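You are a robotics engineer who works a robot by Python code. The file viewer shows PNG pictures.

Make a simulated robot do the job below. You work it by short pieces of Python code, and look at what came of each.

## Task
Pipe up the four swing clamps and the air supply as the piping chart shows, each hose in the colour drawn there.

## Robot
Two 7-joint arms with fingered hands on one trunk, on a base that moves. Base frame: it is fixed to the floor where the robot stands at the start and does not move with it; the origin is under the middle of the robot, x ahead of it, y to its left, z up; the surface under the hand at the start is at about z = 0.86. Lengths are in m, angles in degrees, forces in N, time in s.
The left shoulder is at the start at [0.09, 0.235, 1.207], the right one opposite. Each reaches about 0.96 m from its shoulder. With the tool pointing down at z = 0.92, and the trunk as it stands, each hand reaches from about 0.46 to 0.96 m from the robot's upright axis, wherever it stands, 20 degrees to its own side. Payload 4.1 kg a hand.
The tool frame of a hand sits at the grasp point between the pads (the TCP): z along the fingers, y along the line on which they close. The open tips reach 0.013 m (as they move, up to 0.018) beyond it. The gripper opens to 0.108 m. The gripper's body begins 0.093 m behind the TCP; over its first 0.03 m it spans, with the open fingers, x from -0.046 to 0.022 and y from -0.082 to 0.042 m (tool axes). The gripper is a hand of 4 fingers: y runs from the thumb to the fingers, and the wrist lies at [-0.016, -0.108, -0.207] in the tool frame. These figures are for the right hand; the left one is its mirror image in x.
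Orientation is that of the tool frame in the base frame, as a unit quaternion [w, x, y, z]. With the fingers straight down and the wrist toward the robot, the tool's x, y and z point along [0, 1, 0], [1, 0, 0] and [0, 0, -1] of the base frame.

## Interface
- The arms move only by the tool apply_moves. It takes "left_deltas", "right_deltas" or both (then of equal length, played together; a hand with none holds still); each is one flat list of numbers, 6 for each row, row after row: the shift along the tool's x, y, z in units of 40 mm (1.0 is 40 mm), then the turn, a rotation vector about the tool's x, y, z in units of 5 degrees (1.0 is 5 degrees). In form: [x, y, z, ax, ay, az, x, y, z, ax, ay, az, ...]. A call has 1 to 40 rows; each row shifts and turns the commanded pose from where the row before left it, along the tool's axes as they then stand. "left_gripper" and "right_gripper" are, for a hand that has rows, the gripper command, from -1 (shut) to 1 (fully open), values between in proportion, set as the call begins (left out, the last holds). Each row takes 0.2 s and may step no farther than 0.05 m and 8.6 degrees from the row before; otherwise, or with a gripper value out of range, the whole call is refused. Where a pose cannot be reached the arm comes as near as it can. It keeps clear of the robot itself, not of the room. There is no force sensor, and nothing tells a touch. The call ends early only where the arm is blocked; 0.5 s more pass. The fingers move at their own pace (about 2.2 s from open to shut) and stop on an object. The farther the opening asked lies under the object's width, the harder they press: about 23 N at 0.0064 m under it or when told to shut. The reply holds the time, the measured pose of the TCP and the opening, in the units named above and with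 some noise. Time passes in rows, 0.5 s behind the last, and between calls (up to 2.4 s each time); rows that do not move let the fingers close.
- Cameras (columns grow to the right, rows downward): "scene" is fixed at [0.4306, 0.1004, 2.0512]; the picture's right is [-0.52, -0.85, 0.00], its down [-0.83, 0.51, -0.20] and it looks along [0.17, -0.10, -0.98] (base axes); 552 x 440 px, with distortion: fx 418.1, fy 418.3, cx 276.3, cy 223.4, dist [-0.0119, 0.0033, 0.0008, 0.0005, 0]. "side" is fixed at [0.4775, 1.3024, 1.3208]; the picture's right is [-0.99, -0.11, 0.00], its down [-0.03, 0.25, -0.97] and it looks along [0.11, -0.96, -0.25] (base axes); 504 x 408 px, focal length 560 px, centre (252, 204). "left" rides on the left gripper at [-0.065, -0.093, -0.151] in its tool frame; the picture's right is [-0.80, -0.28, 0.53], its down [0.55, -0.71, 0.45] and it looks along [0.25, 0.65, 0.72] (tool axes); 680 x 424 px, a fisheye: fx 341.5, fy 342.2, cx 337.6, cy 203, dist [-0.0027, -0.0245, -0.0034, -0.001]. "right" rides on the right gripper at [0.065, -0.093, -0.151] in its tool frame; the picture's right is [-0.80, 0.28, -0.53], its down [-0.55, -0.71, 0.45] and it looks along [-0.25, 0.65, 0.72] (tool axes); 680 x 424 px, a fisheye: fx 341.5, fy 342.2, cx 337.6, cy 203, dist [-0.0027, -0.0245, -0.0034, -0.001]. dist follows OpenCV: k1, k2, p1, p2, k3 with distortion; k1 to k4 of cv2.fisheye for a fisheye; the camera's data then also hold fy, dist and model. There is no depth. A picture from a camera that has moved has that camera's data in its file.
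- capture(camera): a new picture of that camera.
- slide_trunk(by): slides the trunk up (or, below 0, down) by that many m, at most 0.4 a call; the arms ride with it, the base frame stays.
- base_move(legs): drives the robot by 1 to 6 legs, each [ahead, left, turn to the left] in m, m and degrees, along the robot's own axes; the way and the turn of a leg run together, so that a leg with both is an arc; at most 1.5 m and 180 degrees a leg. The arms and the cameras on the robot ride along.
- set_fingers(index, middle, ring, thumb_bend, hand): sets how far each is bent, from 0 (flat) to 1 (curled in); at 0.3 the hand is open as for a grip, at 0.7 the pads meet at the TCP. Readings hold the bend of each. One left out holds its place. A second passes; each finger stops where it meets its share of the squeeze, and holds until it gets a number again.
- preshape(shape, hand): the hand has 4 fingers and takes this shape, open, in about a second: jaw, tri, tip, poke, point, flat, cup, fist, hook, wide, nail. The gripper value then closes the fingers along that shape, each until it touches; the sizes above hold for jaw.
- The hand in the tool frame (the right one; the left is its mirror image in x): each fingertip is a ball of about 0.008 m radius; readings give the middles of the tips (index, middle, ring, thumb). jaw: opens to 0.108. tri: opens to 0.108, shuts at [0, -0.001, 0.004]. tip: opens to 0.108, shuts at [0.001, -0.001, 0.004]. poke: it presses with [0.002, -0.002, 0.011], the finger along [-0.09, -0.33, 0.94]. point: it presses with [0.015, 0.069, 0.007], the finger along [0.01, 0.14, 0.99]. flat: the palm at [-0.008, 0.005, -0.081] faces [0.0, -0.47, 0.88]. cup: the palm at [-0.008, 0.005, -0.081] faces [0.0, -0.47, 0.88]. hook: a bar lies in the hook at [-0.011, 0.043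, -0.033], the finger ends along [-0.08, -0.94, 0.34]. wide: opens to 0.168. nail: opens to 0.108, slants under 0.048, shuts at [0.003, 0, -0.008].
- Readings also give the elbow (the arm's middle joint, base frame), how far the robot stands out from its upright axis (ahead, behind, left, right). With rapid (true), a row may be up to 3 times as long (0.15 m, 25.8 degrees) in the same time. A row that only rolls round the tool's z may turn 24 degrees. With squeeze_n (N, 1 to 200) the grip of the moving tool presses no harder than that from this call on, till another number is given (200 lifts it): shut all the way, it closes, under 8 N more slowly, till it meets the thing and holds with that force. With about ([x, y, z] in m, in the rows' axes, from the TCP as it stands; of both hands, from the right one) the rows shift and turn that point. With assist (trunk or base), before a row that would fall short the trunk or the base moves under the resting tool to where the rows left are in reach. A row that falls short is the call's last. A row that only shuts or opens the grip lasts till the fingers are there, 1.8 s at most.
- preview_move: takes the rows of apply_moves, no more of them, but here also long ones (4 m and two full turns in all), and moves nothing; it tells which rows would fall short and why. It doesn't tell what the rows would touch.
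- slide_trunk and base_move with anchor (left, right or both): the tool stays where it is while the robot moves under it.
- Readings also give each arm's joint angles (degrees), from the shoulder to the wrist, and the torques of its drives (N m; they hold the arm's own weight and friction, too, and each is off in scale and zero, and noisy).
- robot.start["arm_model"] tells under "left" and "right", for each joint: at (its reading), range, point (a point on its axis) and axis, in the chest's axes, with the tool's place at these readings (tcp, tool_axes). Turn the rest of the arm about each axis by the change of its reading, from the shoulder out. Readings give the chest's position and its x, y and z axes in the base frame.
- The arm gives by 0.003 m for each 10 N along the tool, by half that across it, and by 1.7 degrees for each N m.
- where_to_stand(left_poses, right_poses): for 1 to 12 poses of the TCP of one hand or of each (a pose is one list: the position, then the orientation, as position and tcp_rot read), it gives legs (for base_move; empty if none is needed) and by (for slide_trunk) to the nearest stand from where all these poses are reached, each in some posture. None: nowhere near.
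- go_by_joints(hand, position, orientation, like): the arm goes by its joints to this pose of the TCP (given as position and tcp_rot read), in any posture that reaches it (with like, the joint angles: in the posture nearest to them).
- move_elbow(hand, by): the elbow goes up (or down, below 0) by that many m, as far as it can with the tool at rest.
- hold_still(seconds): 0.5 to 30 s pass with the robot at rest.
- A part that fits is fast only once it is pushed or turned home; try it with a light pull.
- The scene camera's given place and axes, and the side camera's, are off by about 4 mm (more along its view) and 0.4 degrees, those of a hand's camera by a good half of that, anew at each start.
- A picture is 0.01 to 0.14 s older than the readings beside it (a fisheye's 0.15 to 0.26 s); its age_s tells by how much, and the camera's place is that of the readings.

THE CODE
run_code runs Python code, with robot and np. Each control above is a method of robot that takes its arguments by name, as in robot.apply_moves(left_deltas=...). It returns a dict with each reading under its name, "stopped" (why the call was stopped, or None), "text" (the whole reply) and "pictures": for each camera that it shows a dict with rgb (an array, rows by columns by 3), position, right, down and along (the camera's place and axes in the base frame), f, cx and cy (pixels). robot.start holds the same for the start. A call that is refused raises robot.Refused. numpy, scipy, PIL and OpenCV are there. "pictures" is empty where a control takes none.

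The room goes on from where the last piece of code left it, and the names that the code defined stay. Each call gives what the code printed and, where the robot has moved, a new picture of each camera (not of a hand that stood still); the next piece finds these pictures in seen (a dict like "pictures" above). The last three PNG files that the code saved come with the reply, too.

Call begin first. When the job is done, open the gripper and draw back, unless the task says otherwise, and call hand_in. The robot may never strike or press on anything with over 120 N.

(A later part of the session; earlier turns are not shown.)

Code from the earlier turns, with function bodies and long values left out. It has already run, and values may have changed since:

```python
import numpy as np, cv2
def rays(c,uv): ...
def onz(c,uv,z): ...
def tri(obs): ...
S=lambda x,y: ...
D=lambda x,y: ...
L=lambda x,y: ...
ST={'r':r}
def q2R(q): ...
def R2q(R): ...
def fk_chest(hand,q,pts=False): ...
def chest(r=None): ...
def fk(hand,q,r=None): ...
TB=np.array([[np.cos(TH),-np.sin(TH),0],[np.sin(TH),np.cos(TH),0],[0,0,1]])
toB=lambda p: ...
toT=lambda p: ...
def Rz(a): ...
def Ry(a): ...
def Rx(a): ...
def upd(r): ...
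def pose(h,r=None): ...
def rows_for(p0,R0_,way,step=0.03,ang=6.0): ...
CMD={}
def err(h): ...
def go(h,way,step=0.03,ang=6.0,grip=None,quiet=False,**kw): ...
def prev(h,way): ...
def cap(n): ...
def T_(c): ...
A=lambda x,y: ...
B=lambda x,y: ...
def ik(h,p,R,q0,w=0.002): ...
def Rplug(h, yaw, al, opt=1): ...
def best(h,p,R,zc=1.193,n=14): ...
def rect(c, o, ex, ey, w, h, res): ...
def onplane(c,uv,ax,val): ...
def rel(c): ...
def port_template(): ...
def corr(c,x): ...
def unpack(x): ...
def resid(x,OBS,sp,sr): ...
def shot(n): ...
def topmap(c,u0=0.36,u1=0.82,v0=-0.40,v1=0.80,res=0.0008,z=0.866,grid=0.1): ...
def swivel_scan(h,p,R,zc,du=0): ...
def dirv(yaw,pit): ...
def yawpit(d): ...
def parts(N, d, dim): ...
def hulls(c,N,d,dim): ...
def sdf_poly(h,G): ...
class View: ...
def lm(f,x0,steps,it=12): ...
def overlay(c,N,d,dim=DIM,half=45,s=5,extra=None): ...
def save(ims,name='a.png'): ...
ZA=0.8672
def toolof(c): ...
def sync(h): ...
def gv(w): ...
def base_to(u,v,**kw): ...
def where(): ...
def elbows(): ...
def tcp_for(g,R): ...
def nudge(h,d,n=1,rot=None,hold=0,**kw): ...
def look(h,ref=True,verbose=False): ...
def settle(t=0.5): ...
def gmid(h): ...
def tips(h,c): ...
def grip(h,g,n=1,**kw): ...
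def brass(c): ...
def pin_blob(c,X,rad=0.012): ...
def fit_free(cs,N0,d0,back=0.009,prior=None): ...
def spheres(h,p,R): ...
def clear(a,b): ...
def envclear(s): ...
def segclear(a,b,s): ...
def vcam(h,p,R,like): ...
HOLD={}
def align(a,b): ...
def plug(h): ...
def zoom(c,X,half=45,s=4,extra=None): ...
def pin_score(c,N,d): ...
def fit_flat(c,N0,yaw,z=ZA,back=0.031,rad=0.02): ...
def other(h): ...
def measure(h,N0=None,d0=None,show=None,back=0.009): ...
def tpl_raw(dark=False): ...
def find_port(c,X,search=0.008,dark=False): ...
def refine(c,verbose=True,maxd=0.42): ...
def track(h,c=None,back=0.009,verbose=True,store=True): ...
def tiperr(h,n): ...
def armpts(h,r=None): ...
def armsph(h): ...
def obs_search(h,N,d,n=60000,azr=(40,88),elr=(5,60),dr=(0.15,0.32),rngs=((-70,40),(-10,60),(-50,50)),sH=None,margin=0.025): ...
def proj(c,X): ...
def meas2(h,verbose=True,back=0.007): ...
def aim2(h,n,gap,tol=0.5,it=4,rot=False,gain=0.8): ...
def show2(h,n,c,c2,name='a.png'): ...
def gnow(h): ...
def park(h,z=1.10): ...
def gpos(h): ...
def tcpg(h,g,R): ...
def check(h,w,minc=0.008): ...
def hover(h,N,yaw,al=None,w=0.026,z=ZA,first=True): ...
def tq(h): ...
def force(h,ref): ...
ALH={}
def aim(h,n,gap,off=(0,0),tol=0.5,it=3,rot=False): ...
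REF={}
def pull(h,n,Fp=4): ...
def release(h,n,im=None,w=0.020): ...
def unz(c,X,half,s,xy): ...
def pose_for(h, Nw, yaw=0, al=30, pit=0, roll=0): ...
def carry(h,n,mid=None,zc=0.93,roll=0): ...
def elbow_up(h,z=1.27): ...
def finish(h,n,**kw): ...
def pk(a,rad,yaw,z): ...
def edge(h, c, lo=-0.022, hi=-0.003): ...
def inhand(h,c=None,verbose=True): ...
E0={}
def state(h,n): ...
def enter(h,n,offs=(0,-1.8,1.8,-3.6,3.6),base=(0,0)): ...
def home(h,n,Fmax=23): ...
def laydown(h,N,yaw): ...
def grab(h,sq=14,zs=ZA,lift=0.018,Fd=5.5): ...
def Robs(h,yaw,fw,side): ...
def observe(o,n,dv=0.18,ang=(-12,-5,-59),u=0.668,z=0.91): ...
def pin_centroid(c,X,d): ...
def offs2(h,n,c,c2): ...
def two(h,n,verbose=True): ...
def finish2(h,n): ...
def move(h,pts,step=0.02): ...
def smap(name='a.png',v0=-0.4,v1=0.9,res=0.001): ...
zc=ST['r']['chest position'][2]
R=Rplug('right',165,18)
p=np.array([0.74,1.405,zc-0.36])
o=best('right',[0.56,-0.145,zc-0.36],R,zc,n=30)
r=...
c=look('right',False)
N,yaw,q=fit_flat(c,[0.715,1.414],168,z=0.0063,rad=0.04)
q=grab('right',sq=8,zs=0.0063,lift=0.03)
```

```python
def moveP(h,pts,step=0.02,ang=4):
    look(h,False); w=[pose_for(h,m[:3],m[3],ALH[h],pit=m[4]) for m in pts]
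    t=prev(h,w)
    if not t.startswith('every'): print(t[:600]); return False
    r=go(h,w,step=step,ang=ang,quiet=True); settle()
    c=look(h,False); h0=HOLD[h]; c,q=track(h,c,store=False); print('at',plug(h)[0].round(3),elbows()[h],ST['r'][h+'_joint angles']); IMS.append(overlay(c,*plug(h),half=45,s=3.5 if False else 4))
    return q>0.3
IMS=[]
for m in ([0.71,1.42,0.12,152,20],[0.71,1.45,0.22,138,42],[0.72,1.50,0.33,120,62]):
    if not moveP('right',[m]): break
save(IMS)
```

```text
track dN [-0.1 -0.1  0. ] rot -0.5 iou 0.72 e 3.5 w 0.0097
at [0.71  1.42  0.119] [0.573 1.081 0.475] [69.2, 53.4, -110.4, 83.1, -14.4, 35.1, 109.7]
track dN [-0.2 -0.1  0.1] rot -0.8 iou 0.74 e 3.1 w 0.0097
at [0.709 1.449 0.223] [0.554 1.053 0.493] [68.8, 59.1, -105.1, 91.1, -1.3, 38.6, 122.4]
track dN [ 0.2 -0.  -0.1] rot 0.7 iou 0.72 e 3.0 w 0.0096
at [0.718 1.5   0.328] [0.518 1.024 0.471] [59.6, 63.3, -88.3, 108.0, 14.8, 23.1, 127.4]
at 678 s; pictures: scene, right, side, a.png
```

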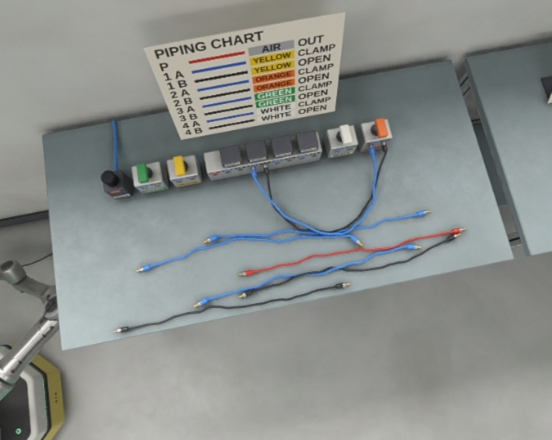

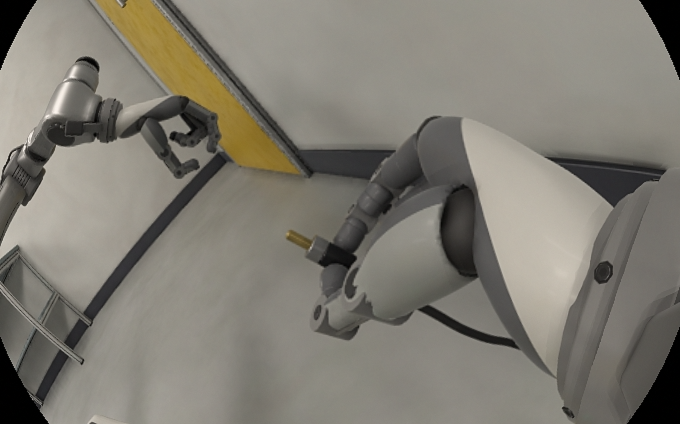

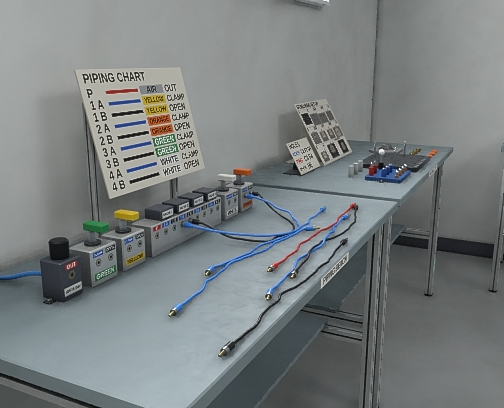

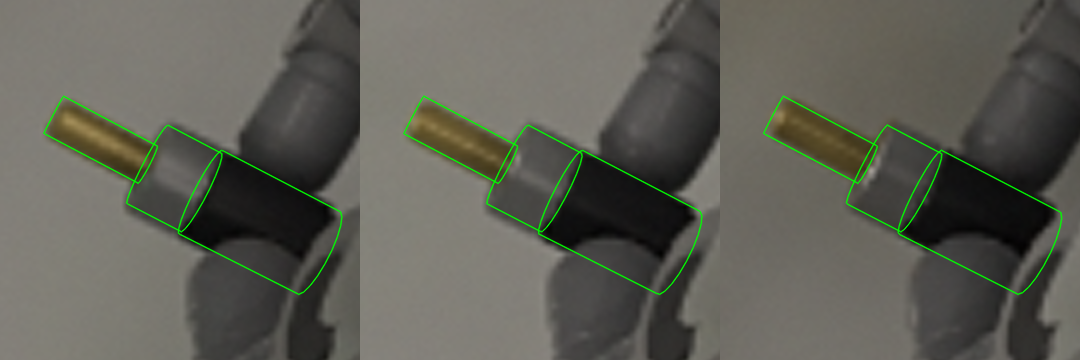

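```python
IMS=[]
ok=moveP('right',[[0.72,1.52,0.42,115,76]])
def chk(h):
    settle(); c=look(h,False); c,q=track(h,c,store=False); IMS.append(overlay(c,*plug(h),half=45,s=4)); print(plug(h)[0].round(3),elbows()[h]); return q>0.3
for by in(0.3,0.3,0.28):
    if not ok: break
    upd(robot.slide_trunk(by=by)); ok=chk('right')
if ok: ok=moveP('right',[[0.74,1.50,1.57,112,78]])
save(IMS[-4:]); print(ok,ST['r']['chest position'])
```

```text
NO PIN SEEN
at [0.722 1.52  0.419] [0.508 1.021 0.447] [53.5, 62.9, -74.1, 116.5, 24.9, 16.5, 130.0]
False [0.7086, 1.3862, 0.5227]
at 681 s; pictures: scene, right, side, a.png
```

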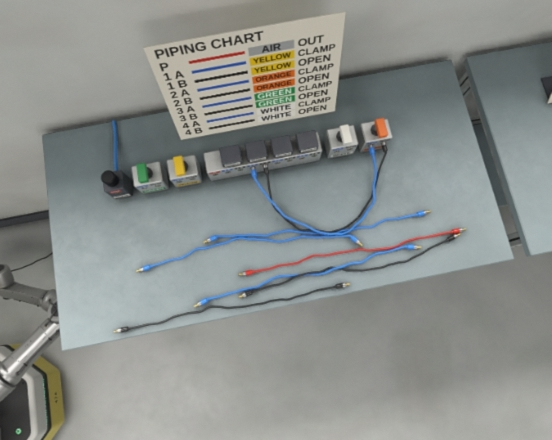

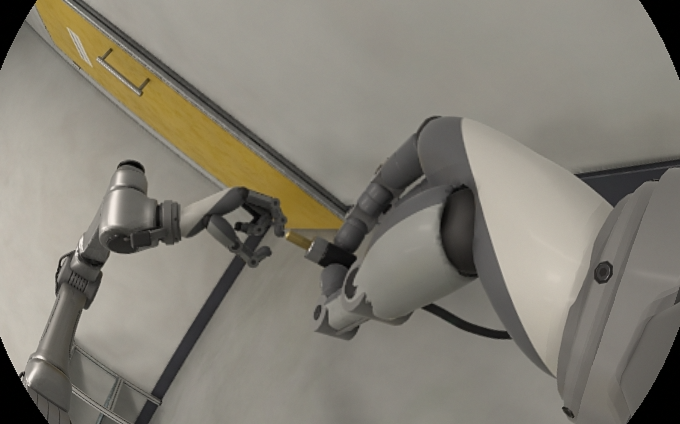

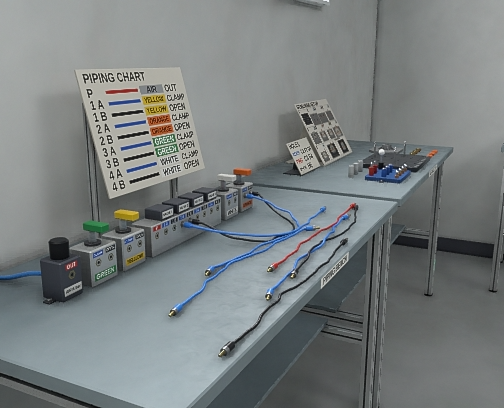

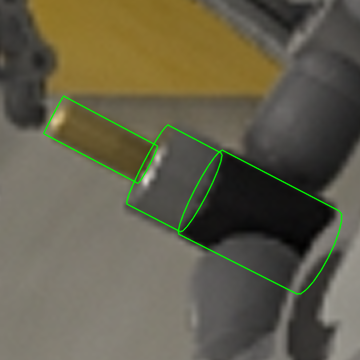

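```python
def chk(h):
    settle(); c=look(h,False); IMS.append(overlay(c,*plug(h),half=45,s=4)); w=ST['r'][h+'_grip_width']; print(plug(h)[0].round(3),elbows()[h],w); return w>0.007
IMS=[]; ok=True
for by in(0.3,0.3,0.28):
    if not ok: break
    upd(robot.slide_trunk(by=by)); ok=chk('right')
if ok: moveP('right',[[0.74,1.50,1.57,112,78]])
save(IMS[-4:]); print(ok,ST['r']['chest position'],ST['r']['right_grip_width'])
```

```text
[0.722 1.52  0.719] [0.506 1.019 0.746] 0.0106
[0.722 1.521 1.019] [0.505 1.017 1.044] 0.0095
[0.723 1.521 1.299] [0.505 1.02  1.326] 0.0095
NO PIN SEEN
at [0.736 1.501 1.571] [0.488 1.011 1.517] [88.6, 77.9, -80.3, 119.8, 32.4, 16.1, 157.0]
True [0.7108, 1.3856, 1.4001] 0.0093
at 702 s; pictures: scene, right, left, side, a.png
```

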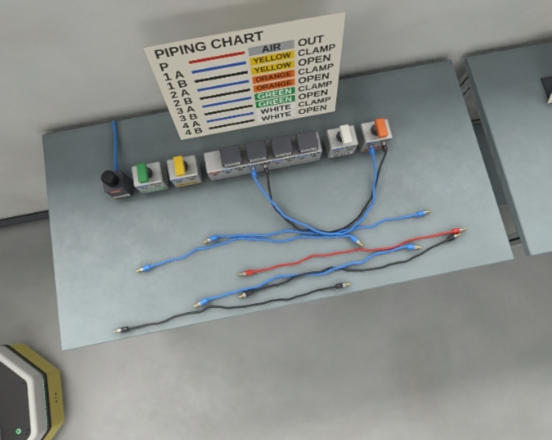

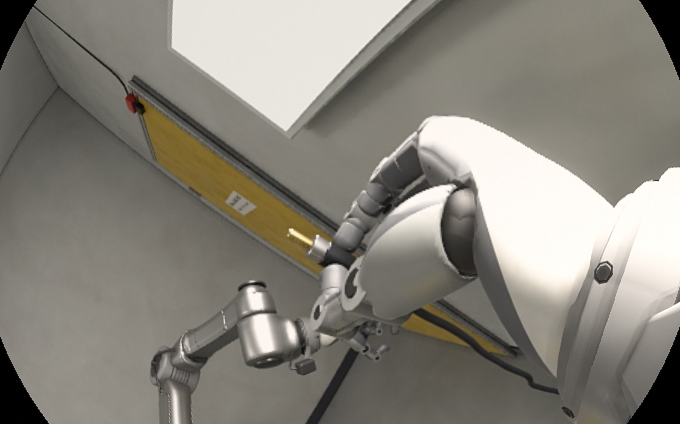

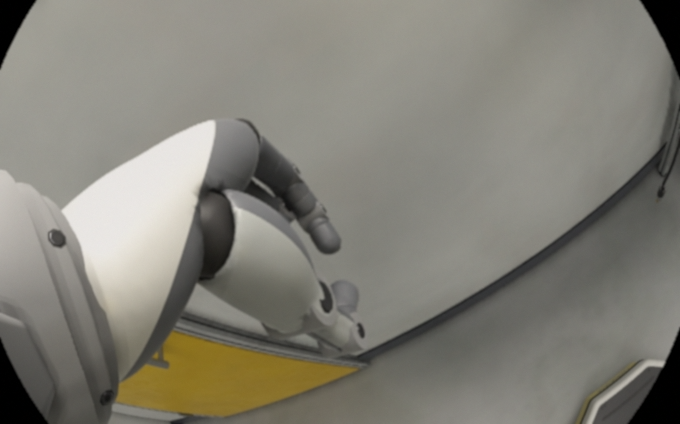

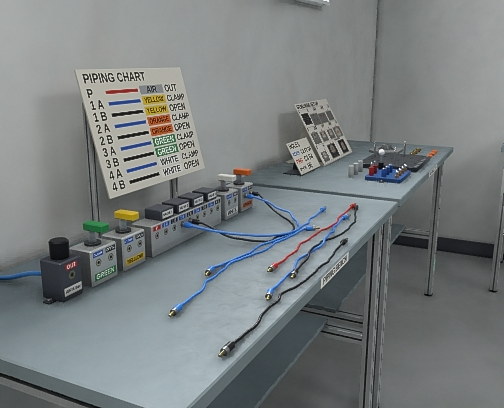

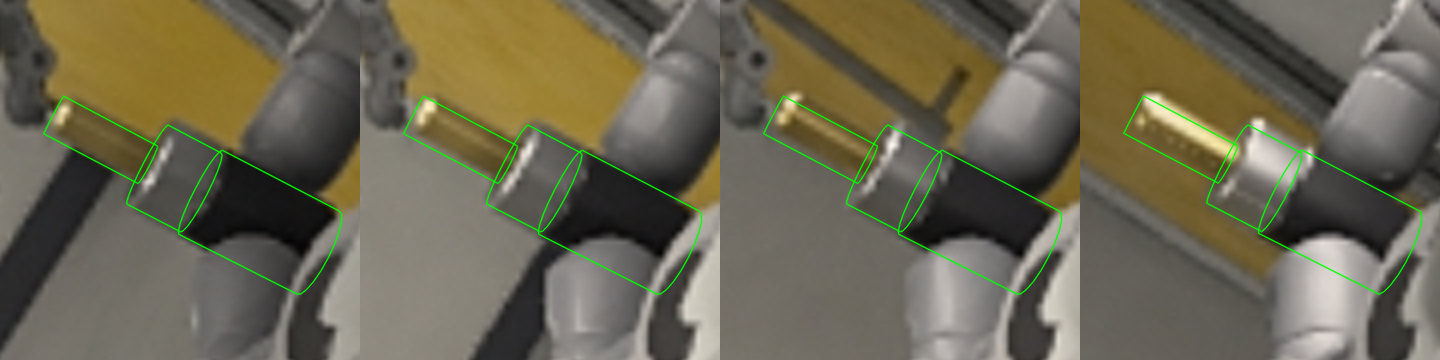

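```python
IMS=[]
moveP('right',[[0.75,1.50,1.61,112,78]])
base_to(0.0,1.55); chk('right')
base_to(0.0,0.85); ok=chk('right')
if ok: base_to(0.0,0.22); settle(3); chk('right')
save(IMS[-3:])
```

```text
NO PIN SEEN
at [0.751 1.5   1.61 ] [0.487 1.023 1.552] [98.8, 77.6, -88.0, 115.4, 36.0, 19.9, 158.2]
base [-0.004  1.554  0.2  ]
[0.568 1.504 1.609] [0.303 1.028 1.55 ] 0.0086
base [0.003 0.87  0.3  ]
[0.571 0.827 1.61 ] [0.308 0.348 1.553] 0.0088
base [-0.006  0.209 -0.3  ]
[0.565 0.161 1.61 ] [ 0.299 -0.316  1.554] 0.0088
at 725 s; pictures: scene, right, left, side, a.png
```

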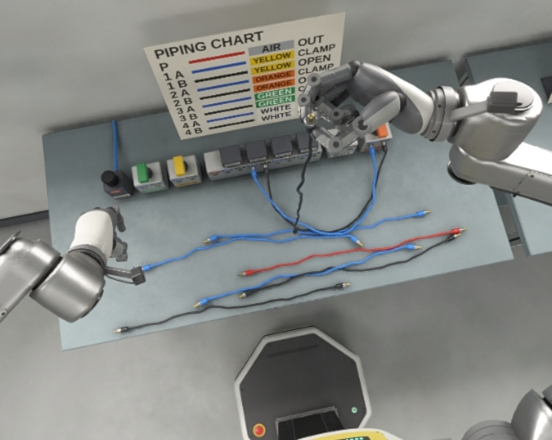

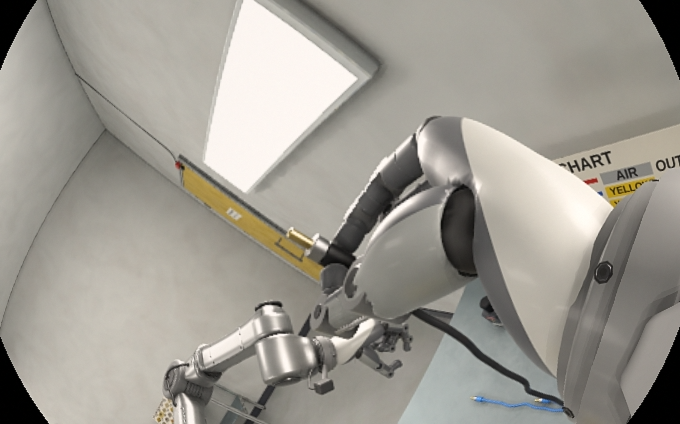

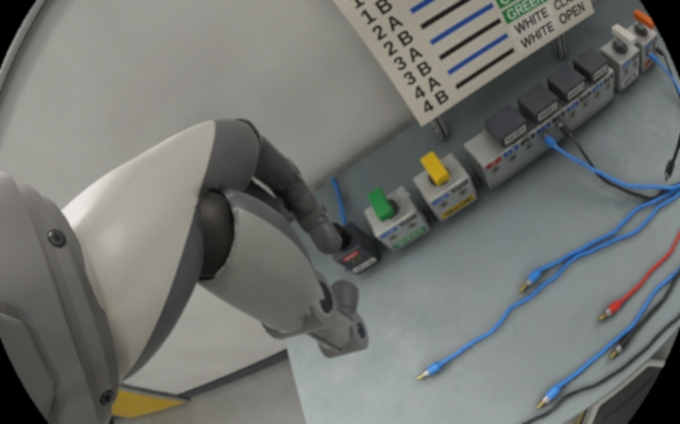

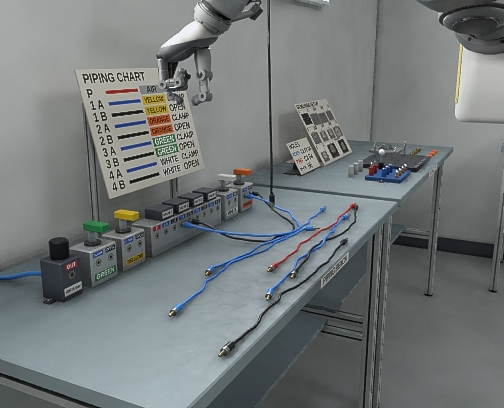

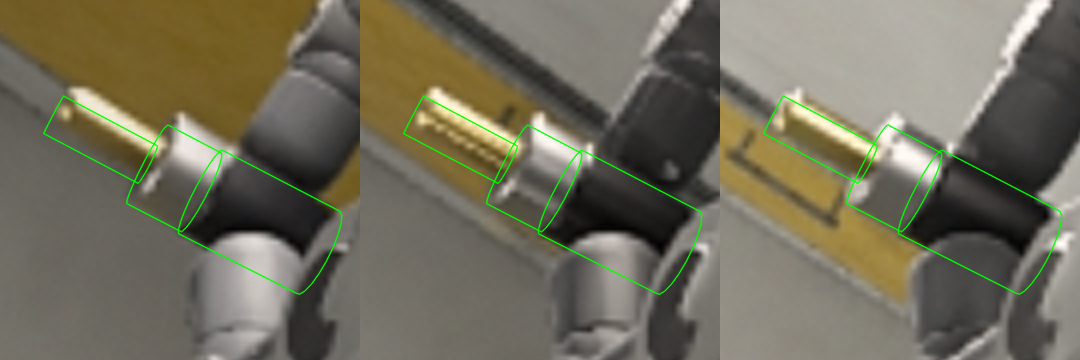

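```python
IMS=[]
print(tri([(shot('side'),(271.5,206)),(shot('scene'),(296,234))]))
moveP('right',[[0.675,0.0,1.60,108,78]],step=0.012); settle(2)
way=[[0.675,0.0,1.52,108,78],[0.675,0.06,1.475,106,76],[0.675,0.18,1.41,104,70],[0.675,0.31,1.32,100,60]]
look('right',False); print(prev('right',[pose_for('right',m[:3],m[3],ALH['right'],pit=m[4]) for m in way+[[0.675,0.33,1.19,96,45],[0.675,0.33,1.06,94,28],[0.675,0.33,0.96,92,12]]])[:700])
```

```text
(array([0.553 , 0.157 , 0.9621]), [array([2.4, 0.3]), array([-1.3, -1.9])])
track dN [ 0.3  1.5 -1.2] rot 3.1 iou 0.64 e 10.0 w 0.0088
at [0.674 0.    1.6  ] [ 0.3   -0.315  1.55 ] [99.4, 77.5, -100.9, 84.2, 27.2, 49.5, 167.2]
every row is in reach
right fingertips at the last pose, as now bent (base frame): [[0.758, 0.05, 0.955], [0.731, 0.028, 0.999], [0.723, 0.01, 1.0], [0.733, 0.058, 0.956]]
at 736 s; pictures: scene, right, side
```

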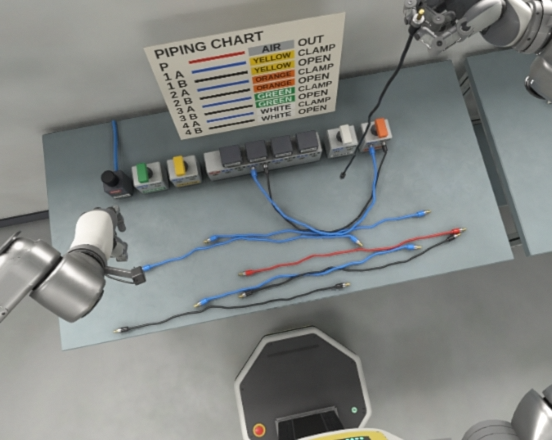

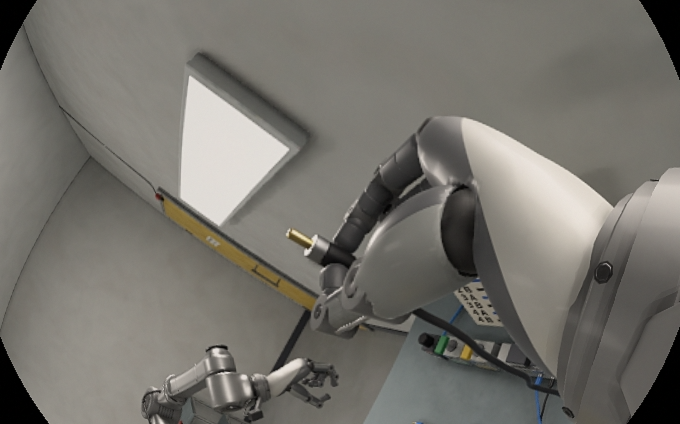

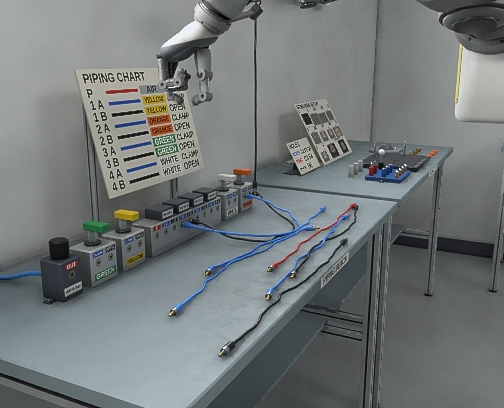

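```python
IMS=[]
moveP('right',[[0.68,-0.015,1.512,108,78],[0.68,0.05,1.48,106,76],[0.68,0.17,1.415,104,70],[0.68,0.30,1.32,100,60]],step=0.015)
smap()
```

```text
track dN [ 1.1 -1.  -0.2] rot 3.8 iou 0.79 e 9.1 w 0.0089
at [0.682 0.297 1.319] [ 0.421 -0.206  1.364] [71.5, 46.0, -76.8, 100.9, 29.0, -10.0, 130.2]
at 745 s; pictures: scene, right, side, a.png
```

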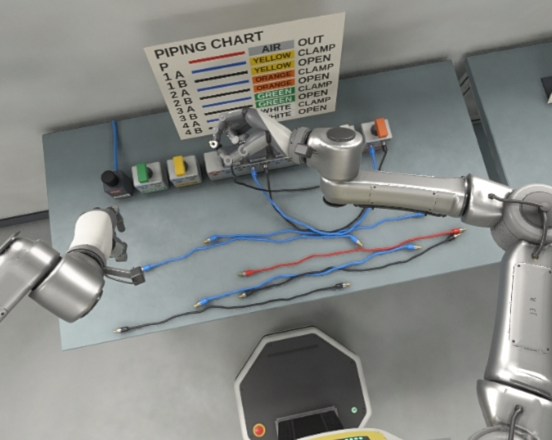

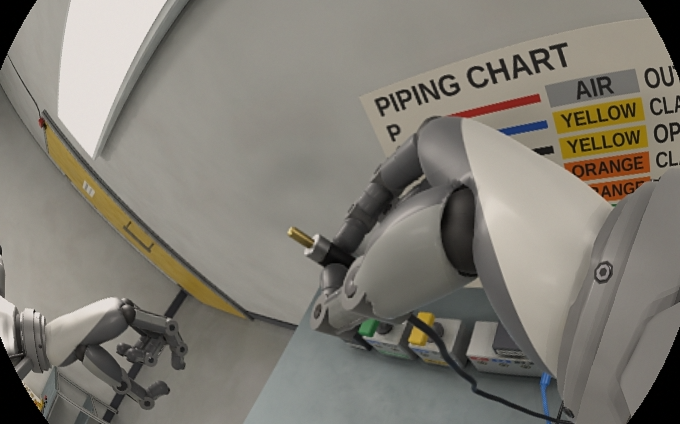

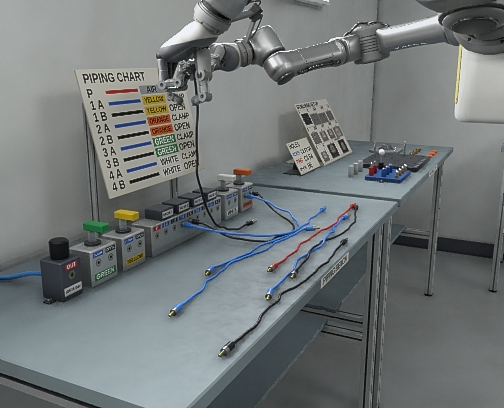

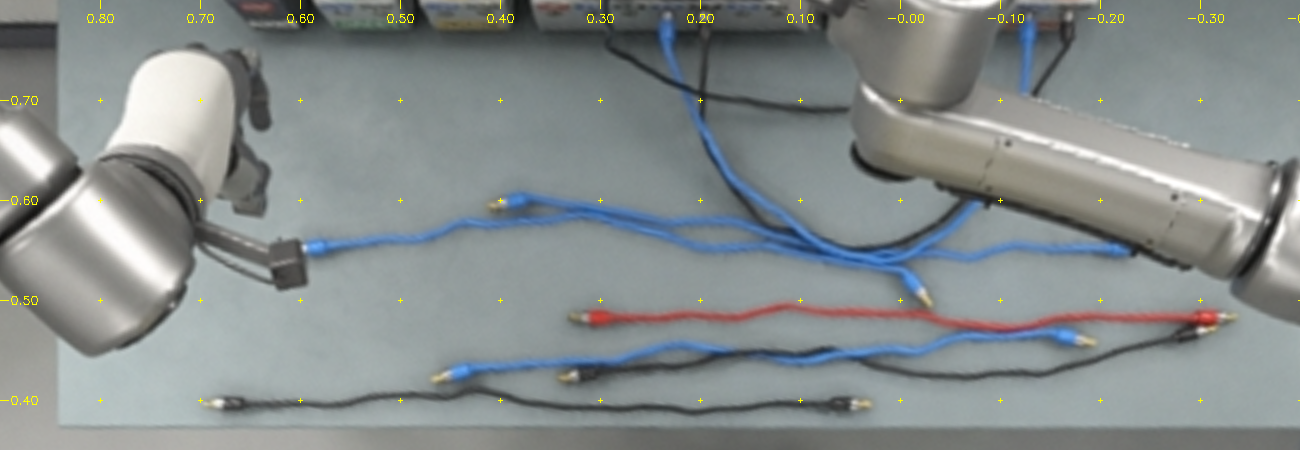

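```python
IMS=[]
base_to(0.0,0.55,anchor='right'); upd(robot.slide_trunk(by=-0.137,anchor='right')); print(ST['r']['chest position'],pose('right')[0],elbows())
ok=moveP('right',[[0.68,0.44,1.19,96,42],[0.68,0.53,1.06,94,25],[0.68,0.585,0.96,92,10],[0.68,0.615,0.895,90,0],[0.68,0.62,0.872,90,0]],step=0.018)
if ST['r']['right_grip_width']>0.005 and ok:
    grip('right',gv(0.024),2); settle(); look('right'); p,R=CMD['right']; go('right',[(p+[0,0,0.03],R),(p+[-0.06,-0.05,0.2],R)],quiet=True)
smap()
```

```text
base [ 0.005  0.546 -0.1  ]
[0.1989, 0.5115, 1.265] [0.6822 0.2916 1.3003] {'left': array([0.256, 1.118, 1.379]), 'right': array([ 0.277, -0.003,  1.4  ])}
track dN [ 1.  -0.8 -1.1] rot 4.0 iou 0.7 e 3.3 w 0.0084
at [0.681 0.623 0.873] [0.478 0.306 1.288] [93.1, 22.5, -124.4, 92.6, 33.3, -42.4, 135.1]
at 768 s; pictures: scene, right, left, side, a.png
```

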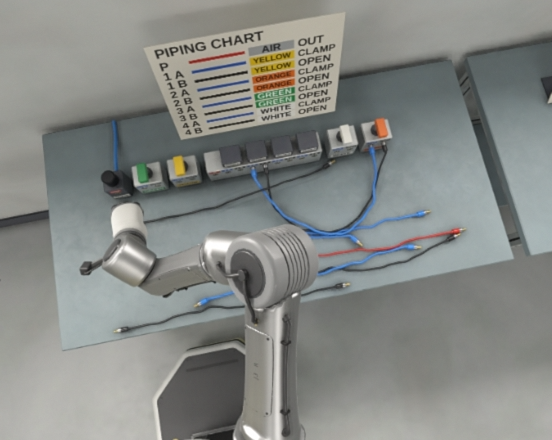

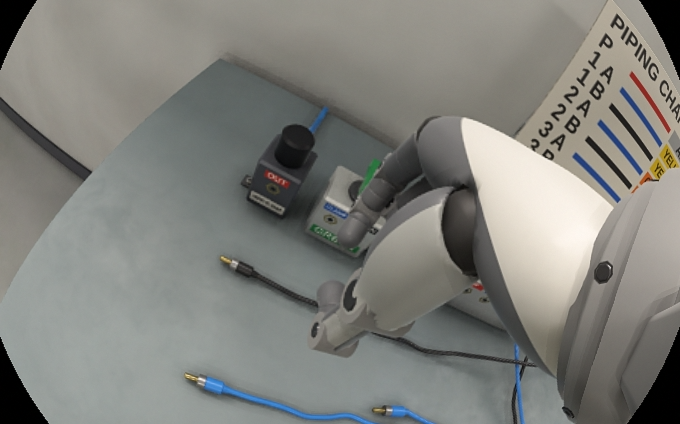

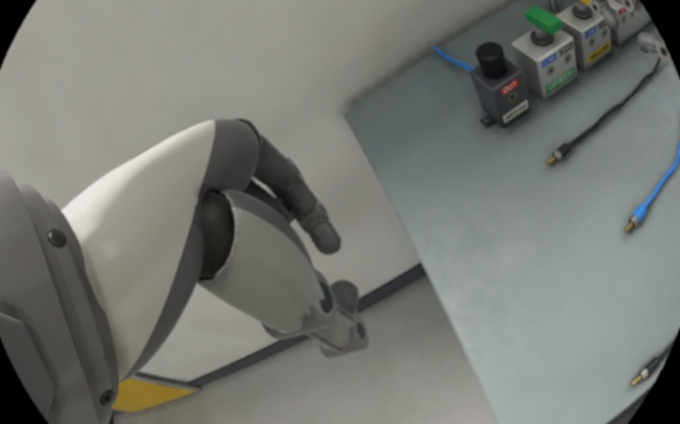

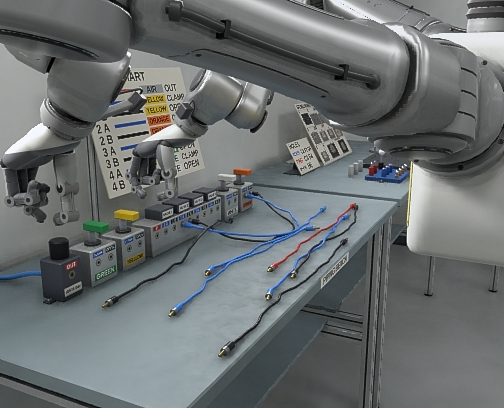

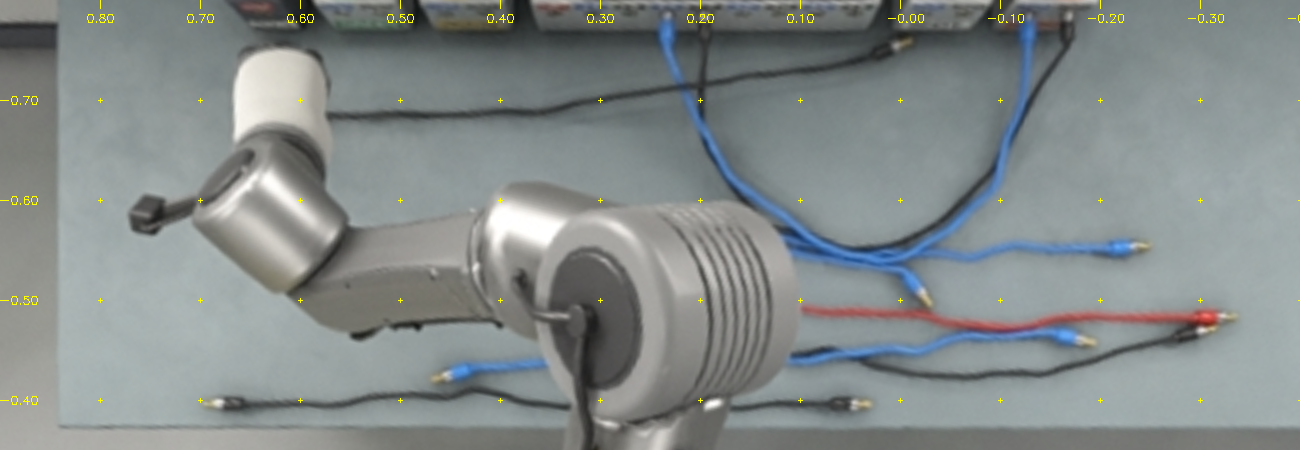

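```python
def unflip(h):
    q=np.array(ST['r'][h+'_joint angles'])
    if q[5]<0 or q[4]>0:
        r=upd(robot.go_by_joints(hand=h,position=ST['r'][h+'_position'],orientation=ST['r'][h+'_tcp_rot'],like=[90,87,-90,118,-108,57,-120])); print('unflip',r[h+'_joint angles'],elbows()[h])
park('right'); unflip('right')
base_to(-0.35,0.55)
smap(v0=-0.42,v1=0.85,res=0.00085)
```

```text
parked right [0.569 0.248 1.102] [ 0.242 -0.002  1.438] [113.7, 86.9, -125.7, 136.9, 50.0, -49.3, 88.1]
unflip [89.4, 87.5, -85.2, 116.9, -106.5, 57.6, -123.1] [ 0.25  -0.018  1.385]
base [-0.345  0.55  -0.5  ]
at 778 s; pictures: scene, right, left, side, a.png
```

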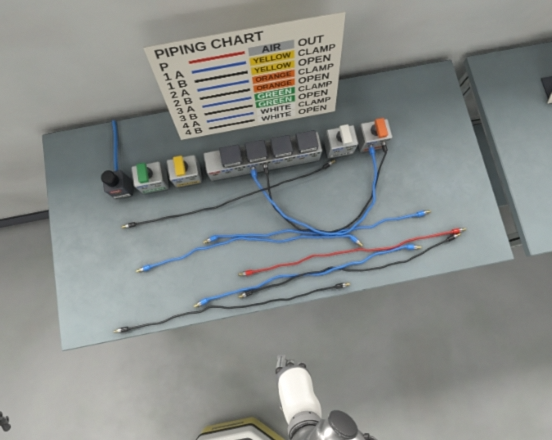

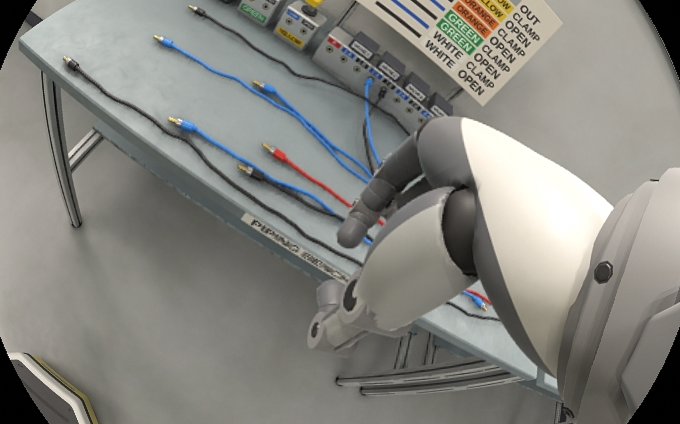

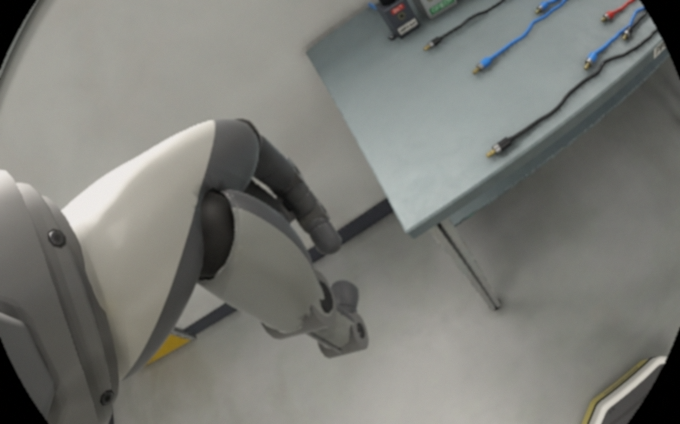

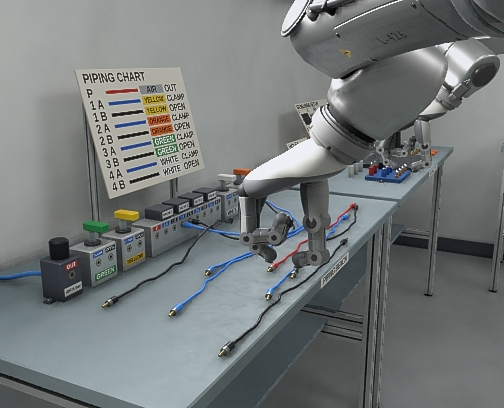

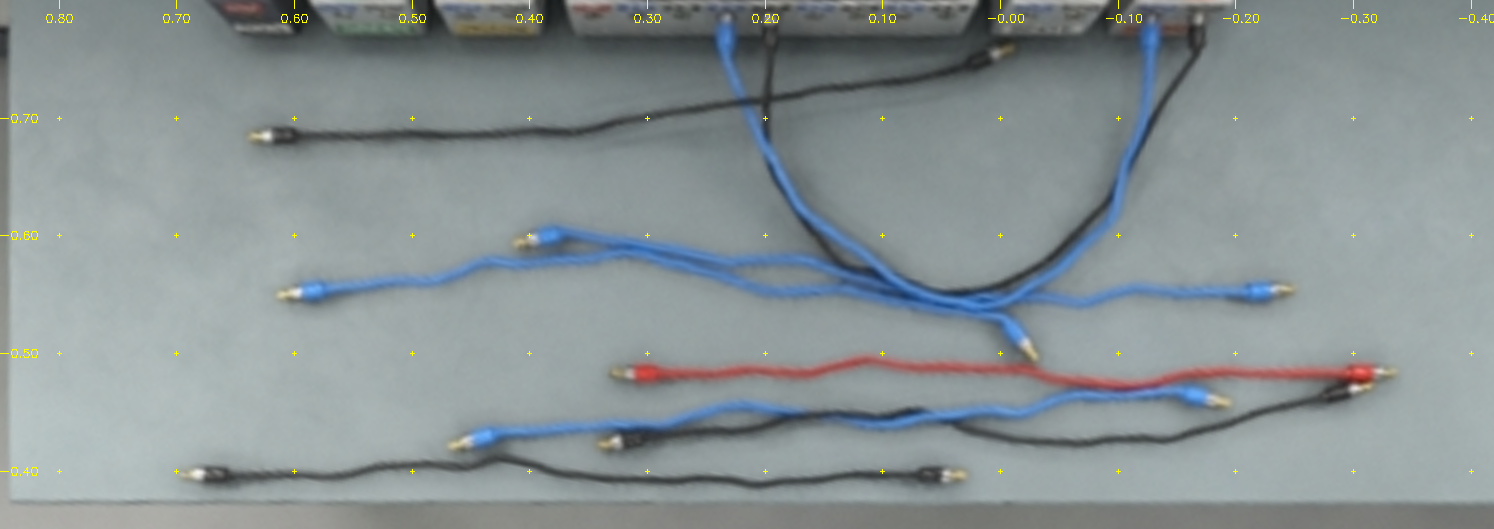

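```python
base_to(-0.08,0.72)
hover('right',[0.549,0.598],97,w=0.024)
q=grab('right',sq=8)
if q>0.4:
    move('right',[[0.54,0.66,0.895,95],[0.53,0.75,0.895,92],[0.53,0.805,0.89,90]],step=0.015)
    smap('c.png',v0=-0.3,v1=0.9)
```

```text
base [-0.078  0.733 -0.4  ]
far fit [0.5488 0.5963 0.8672] 98.4 0.69
near fit [0.549  0.5967 0.8672] 99.3 0.74 elbow [0.277 0.232 1.215] [63.1, 59.4, -86.2, 90.8, -110.3, 18.3, -123.4]
down [-0.7  0.1  1.6] F [ 0.7  0.3 -6.8]
shut w 0.0138 [-1.1 -0.2 -0.1]
inhand ahead,y,up mm [17.6 -1.  -0.2] yaw,pit [-0.4 -0. ] iou 0.76 w 0.0126 edge [-7.8  1.2]
at [0.529 0.807 0.89 ] w 0.0126 [0.333 0.366 1.128] [59.7, 33.3, -69.2, 95.9, -147.2, 53.8, -86.8]
at 797 s; pictures: scene, right, left, side, a.png, b.png, c.png
```

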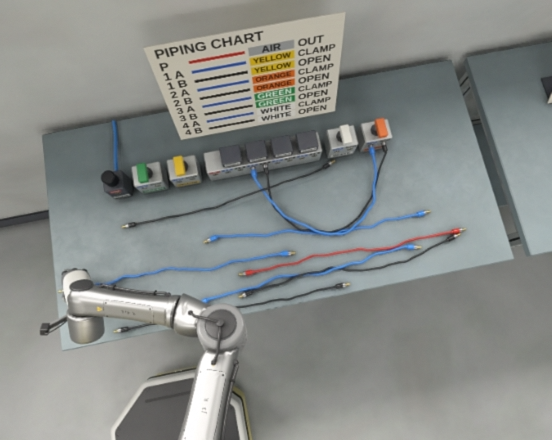

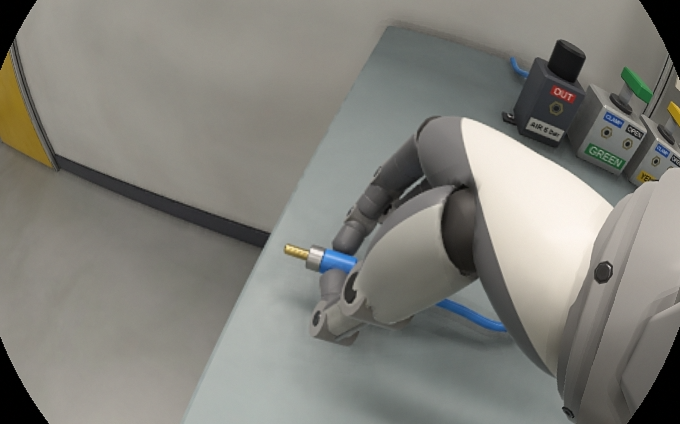

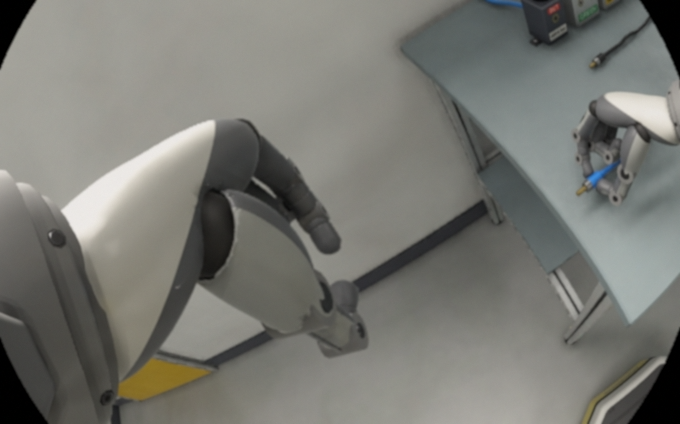

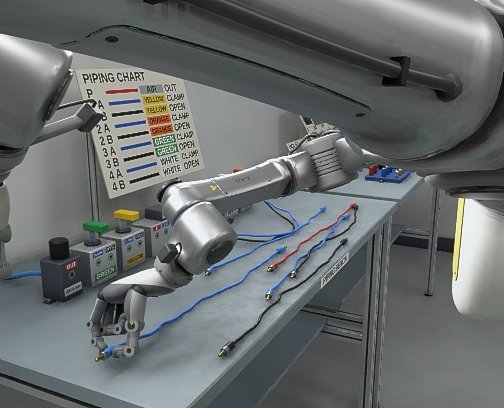

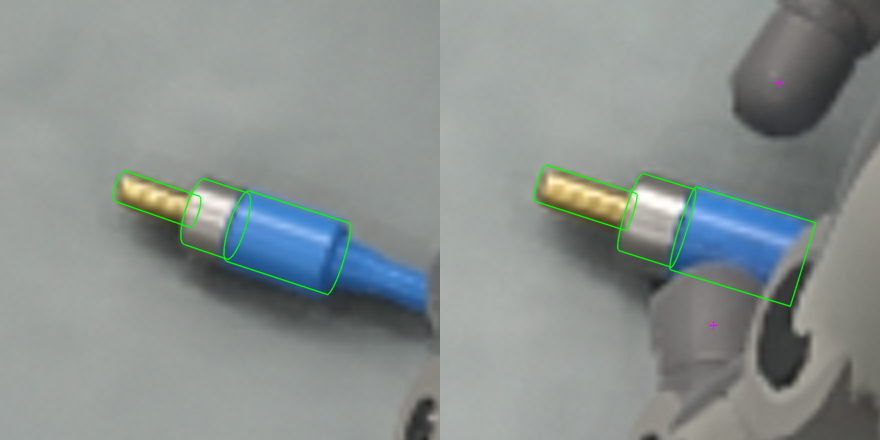

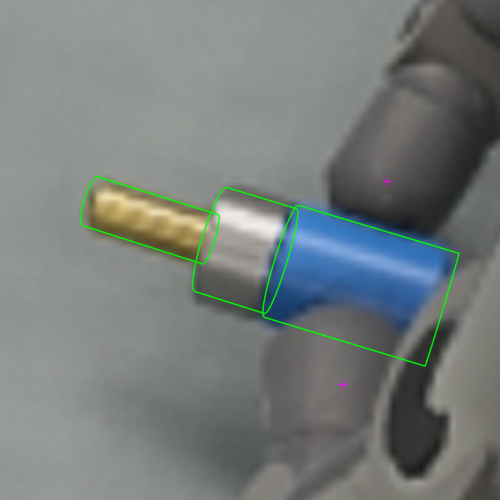

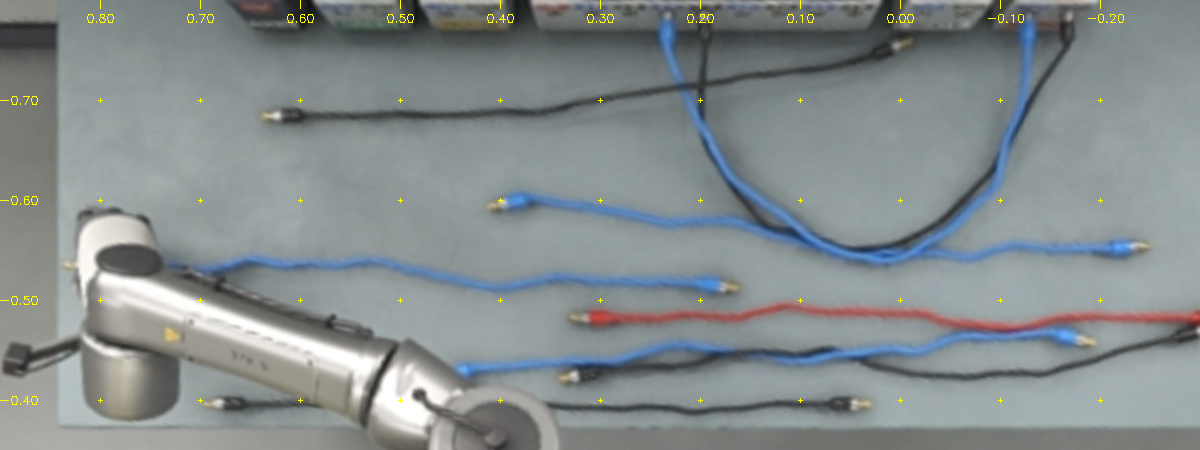

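```python
def putdown(h):
    look(h); N,d=plug(h); p,R=CMD[h]; go(h,[(p+[0,0,ZA+0.003-N[2]],R)],step=0.008,quiet=True); settle()
    grip(h,gv(0.024),2); settle(); look(h); p,R=CMD[h]; go(h,[(p+[0,0,0.03],R),(p+[0,0,0.08],R)],step=0.015,quiet=True)
putdown('right')
look('right',False); go('right',[([0.55,0.55,1.0],Rplug('right',95,20))],quiet=True)
base_to(0.0,0.58)
hover('right',[0.594,0.397],103,w=0.024)
q=grab('right',sq=11)
if q>0.4: carry('right','YC',mid=[[0.63,0.42,0.935,60],[0.68,0.44,0.935,20]])
```

```text
base [-0.     0.579 -0.1  ]
far fit [0.5934 0.3967 0.8672] 102.5 0.64
near fit [0.5935 0.397  0.8672] 103.7 0.69 elbow [0.299 0.035 1.186] [49.0, 65.7, -72.9, 93.0, -93.6, 20.8, -151.7]
down [0.3 0.1 1.4] F [ 0.9 -0.8 -5.6]
shut w 0.0113 [ 0.6 -0.2  0.7]
inhand ahead,y,up mm [18.3 -1.6 -0.2] yaw,pit [-0.8 -0.1] iou 0.72 w 0.0104 edge [-7.8  1.3]
right ['GO', 'YC', 'YO', '1A'] shift mm [ 0.6 -1.1 -0.5] deg [-0.08 -0.03  0.02] res 0.23
inhand ahead,y,up mm [18.2 -2.4 -0.4] yaw,pit [-3.  -0.3] iou 0.69 w 0.0087 edge [-7.6  1.3]
tip [-13.2   2.2  -0.3] [0.458 0.28  1.199] [73.9, 27.4, -79.4, 70.1, -138.6, 98.0, -20.8]
at 826 s; pictures: scene, right, left, side, a.png, b.png, c.png
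```

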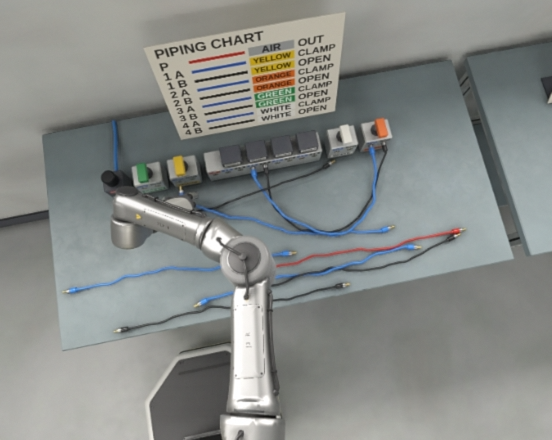

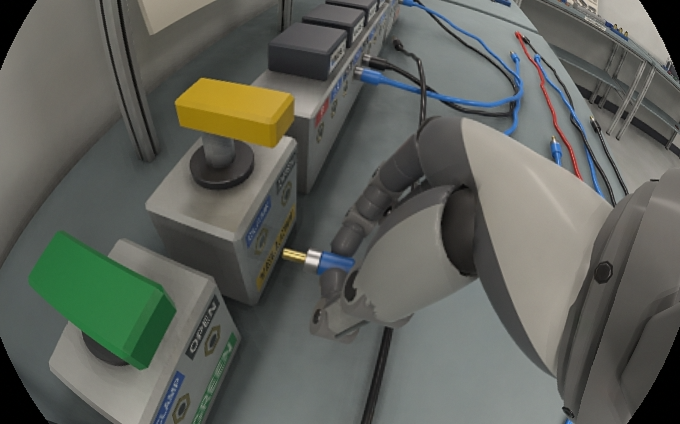

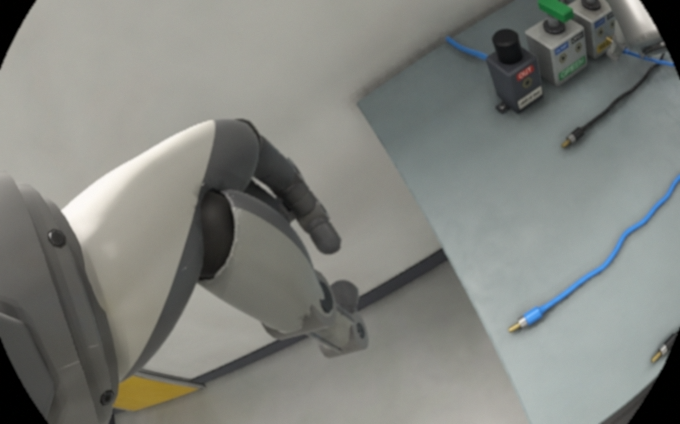

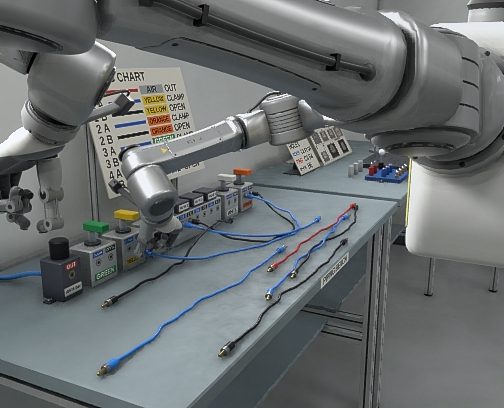

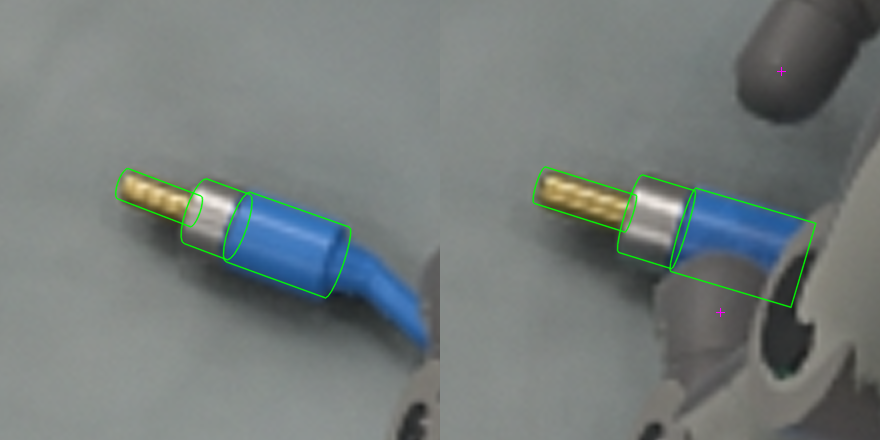

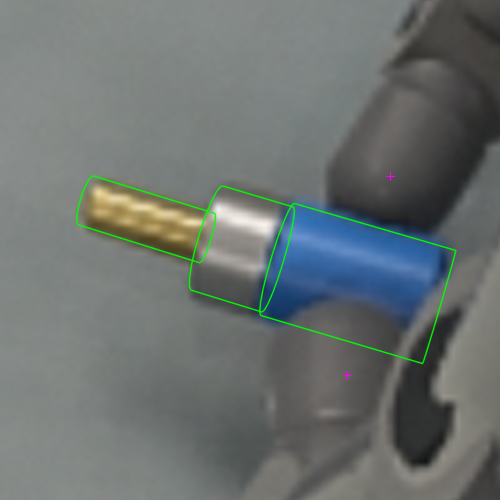

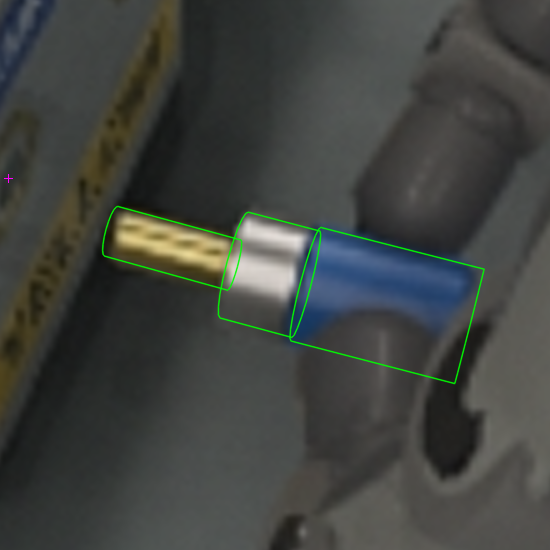

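```python
def enter2(h,n,tries=3):
    ims=[]
    for t in range(tries):
        for i in range(5):
            c,c2,e=two(h,n,verbose=False); e=e-[-2.0,0,0]
            if np.abs(e[1:]).max()<0.5 and abs(e[0])<0.9: break
            if np.abs(e[1:]).max()>7: print('big offset',e); show2(h,n,c,c2,'e.png'); return False
            nudge(h,-e/1000*(1 if i==0 else 0.7),n=2); settle()
        o,b,q=offs2(h,n,c,c2); print('aimed',i,'two',o.round(1),'own',tiperr(h,n).round(1),'q',q)
        show2(h,n,c,c2,'e.png'); REF[h]=tq(h); E0[h]=edge(h,c,-0.012,-0.004)[0]; e0=tiperr(h,n)[0]
        for k in range(4):
            nudge(h,[(0.0025-e0/1000) if k==0 else 0.0016,0,0],n=4 if k==0 else 2); settle(); c,F,e,sl,dep,g=state(h,n); print('  in',e.round(1),'F',F.round(1),'slip',round(sl,1),'depth',round(dep,1))
            if dep>2.3 and sl<1.3: return True
            if F[0]>5.8 or sl>1.5: break
        nudge(h,[-0.003-e[0]/1000-max(F[0],0)/3500,0,0],n=3); settle(); c=look(h); c,q=inhand(h,c)
        if q<0.35: break
    return False
aim('right','YC',0.006,rot=True,it=1)
observe('left','YC',dv=0.185)
print(enter2('right','YC'))
```

```text
aim 1 [-5.4 -0.5 -0.4] [-0.   0.1]
clear [np.float64(0.108), np.float64(0.096), np.float64(0.098)] [[439.0704 156.1117]]
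[0.321 0.997 1.032] [36.8, 36.1, -43.3, 70.9, -73.3, 36.2, -171.6]
aimed 4 two [-0.3  1.2] own [-1.5  1.9  4.8] q 0.38
  in [1.9 2.  3.5] F [0.  1.  0.7] slip 0.2 depth 1.7
  in [2.6 1.8 3.5] F [1.1 1.  0.7] slip 0.4 depth 2.2
  in [4.  2.5 4.4] F [3.  1.  0.5] slip 0.6 depth 3.4
True
at 841 s; pictures: scene, right, left, side, e.png
```

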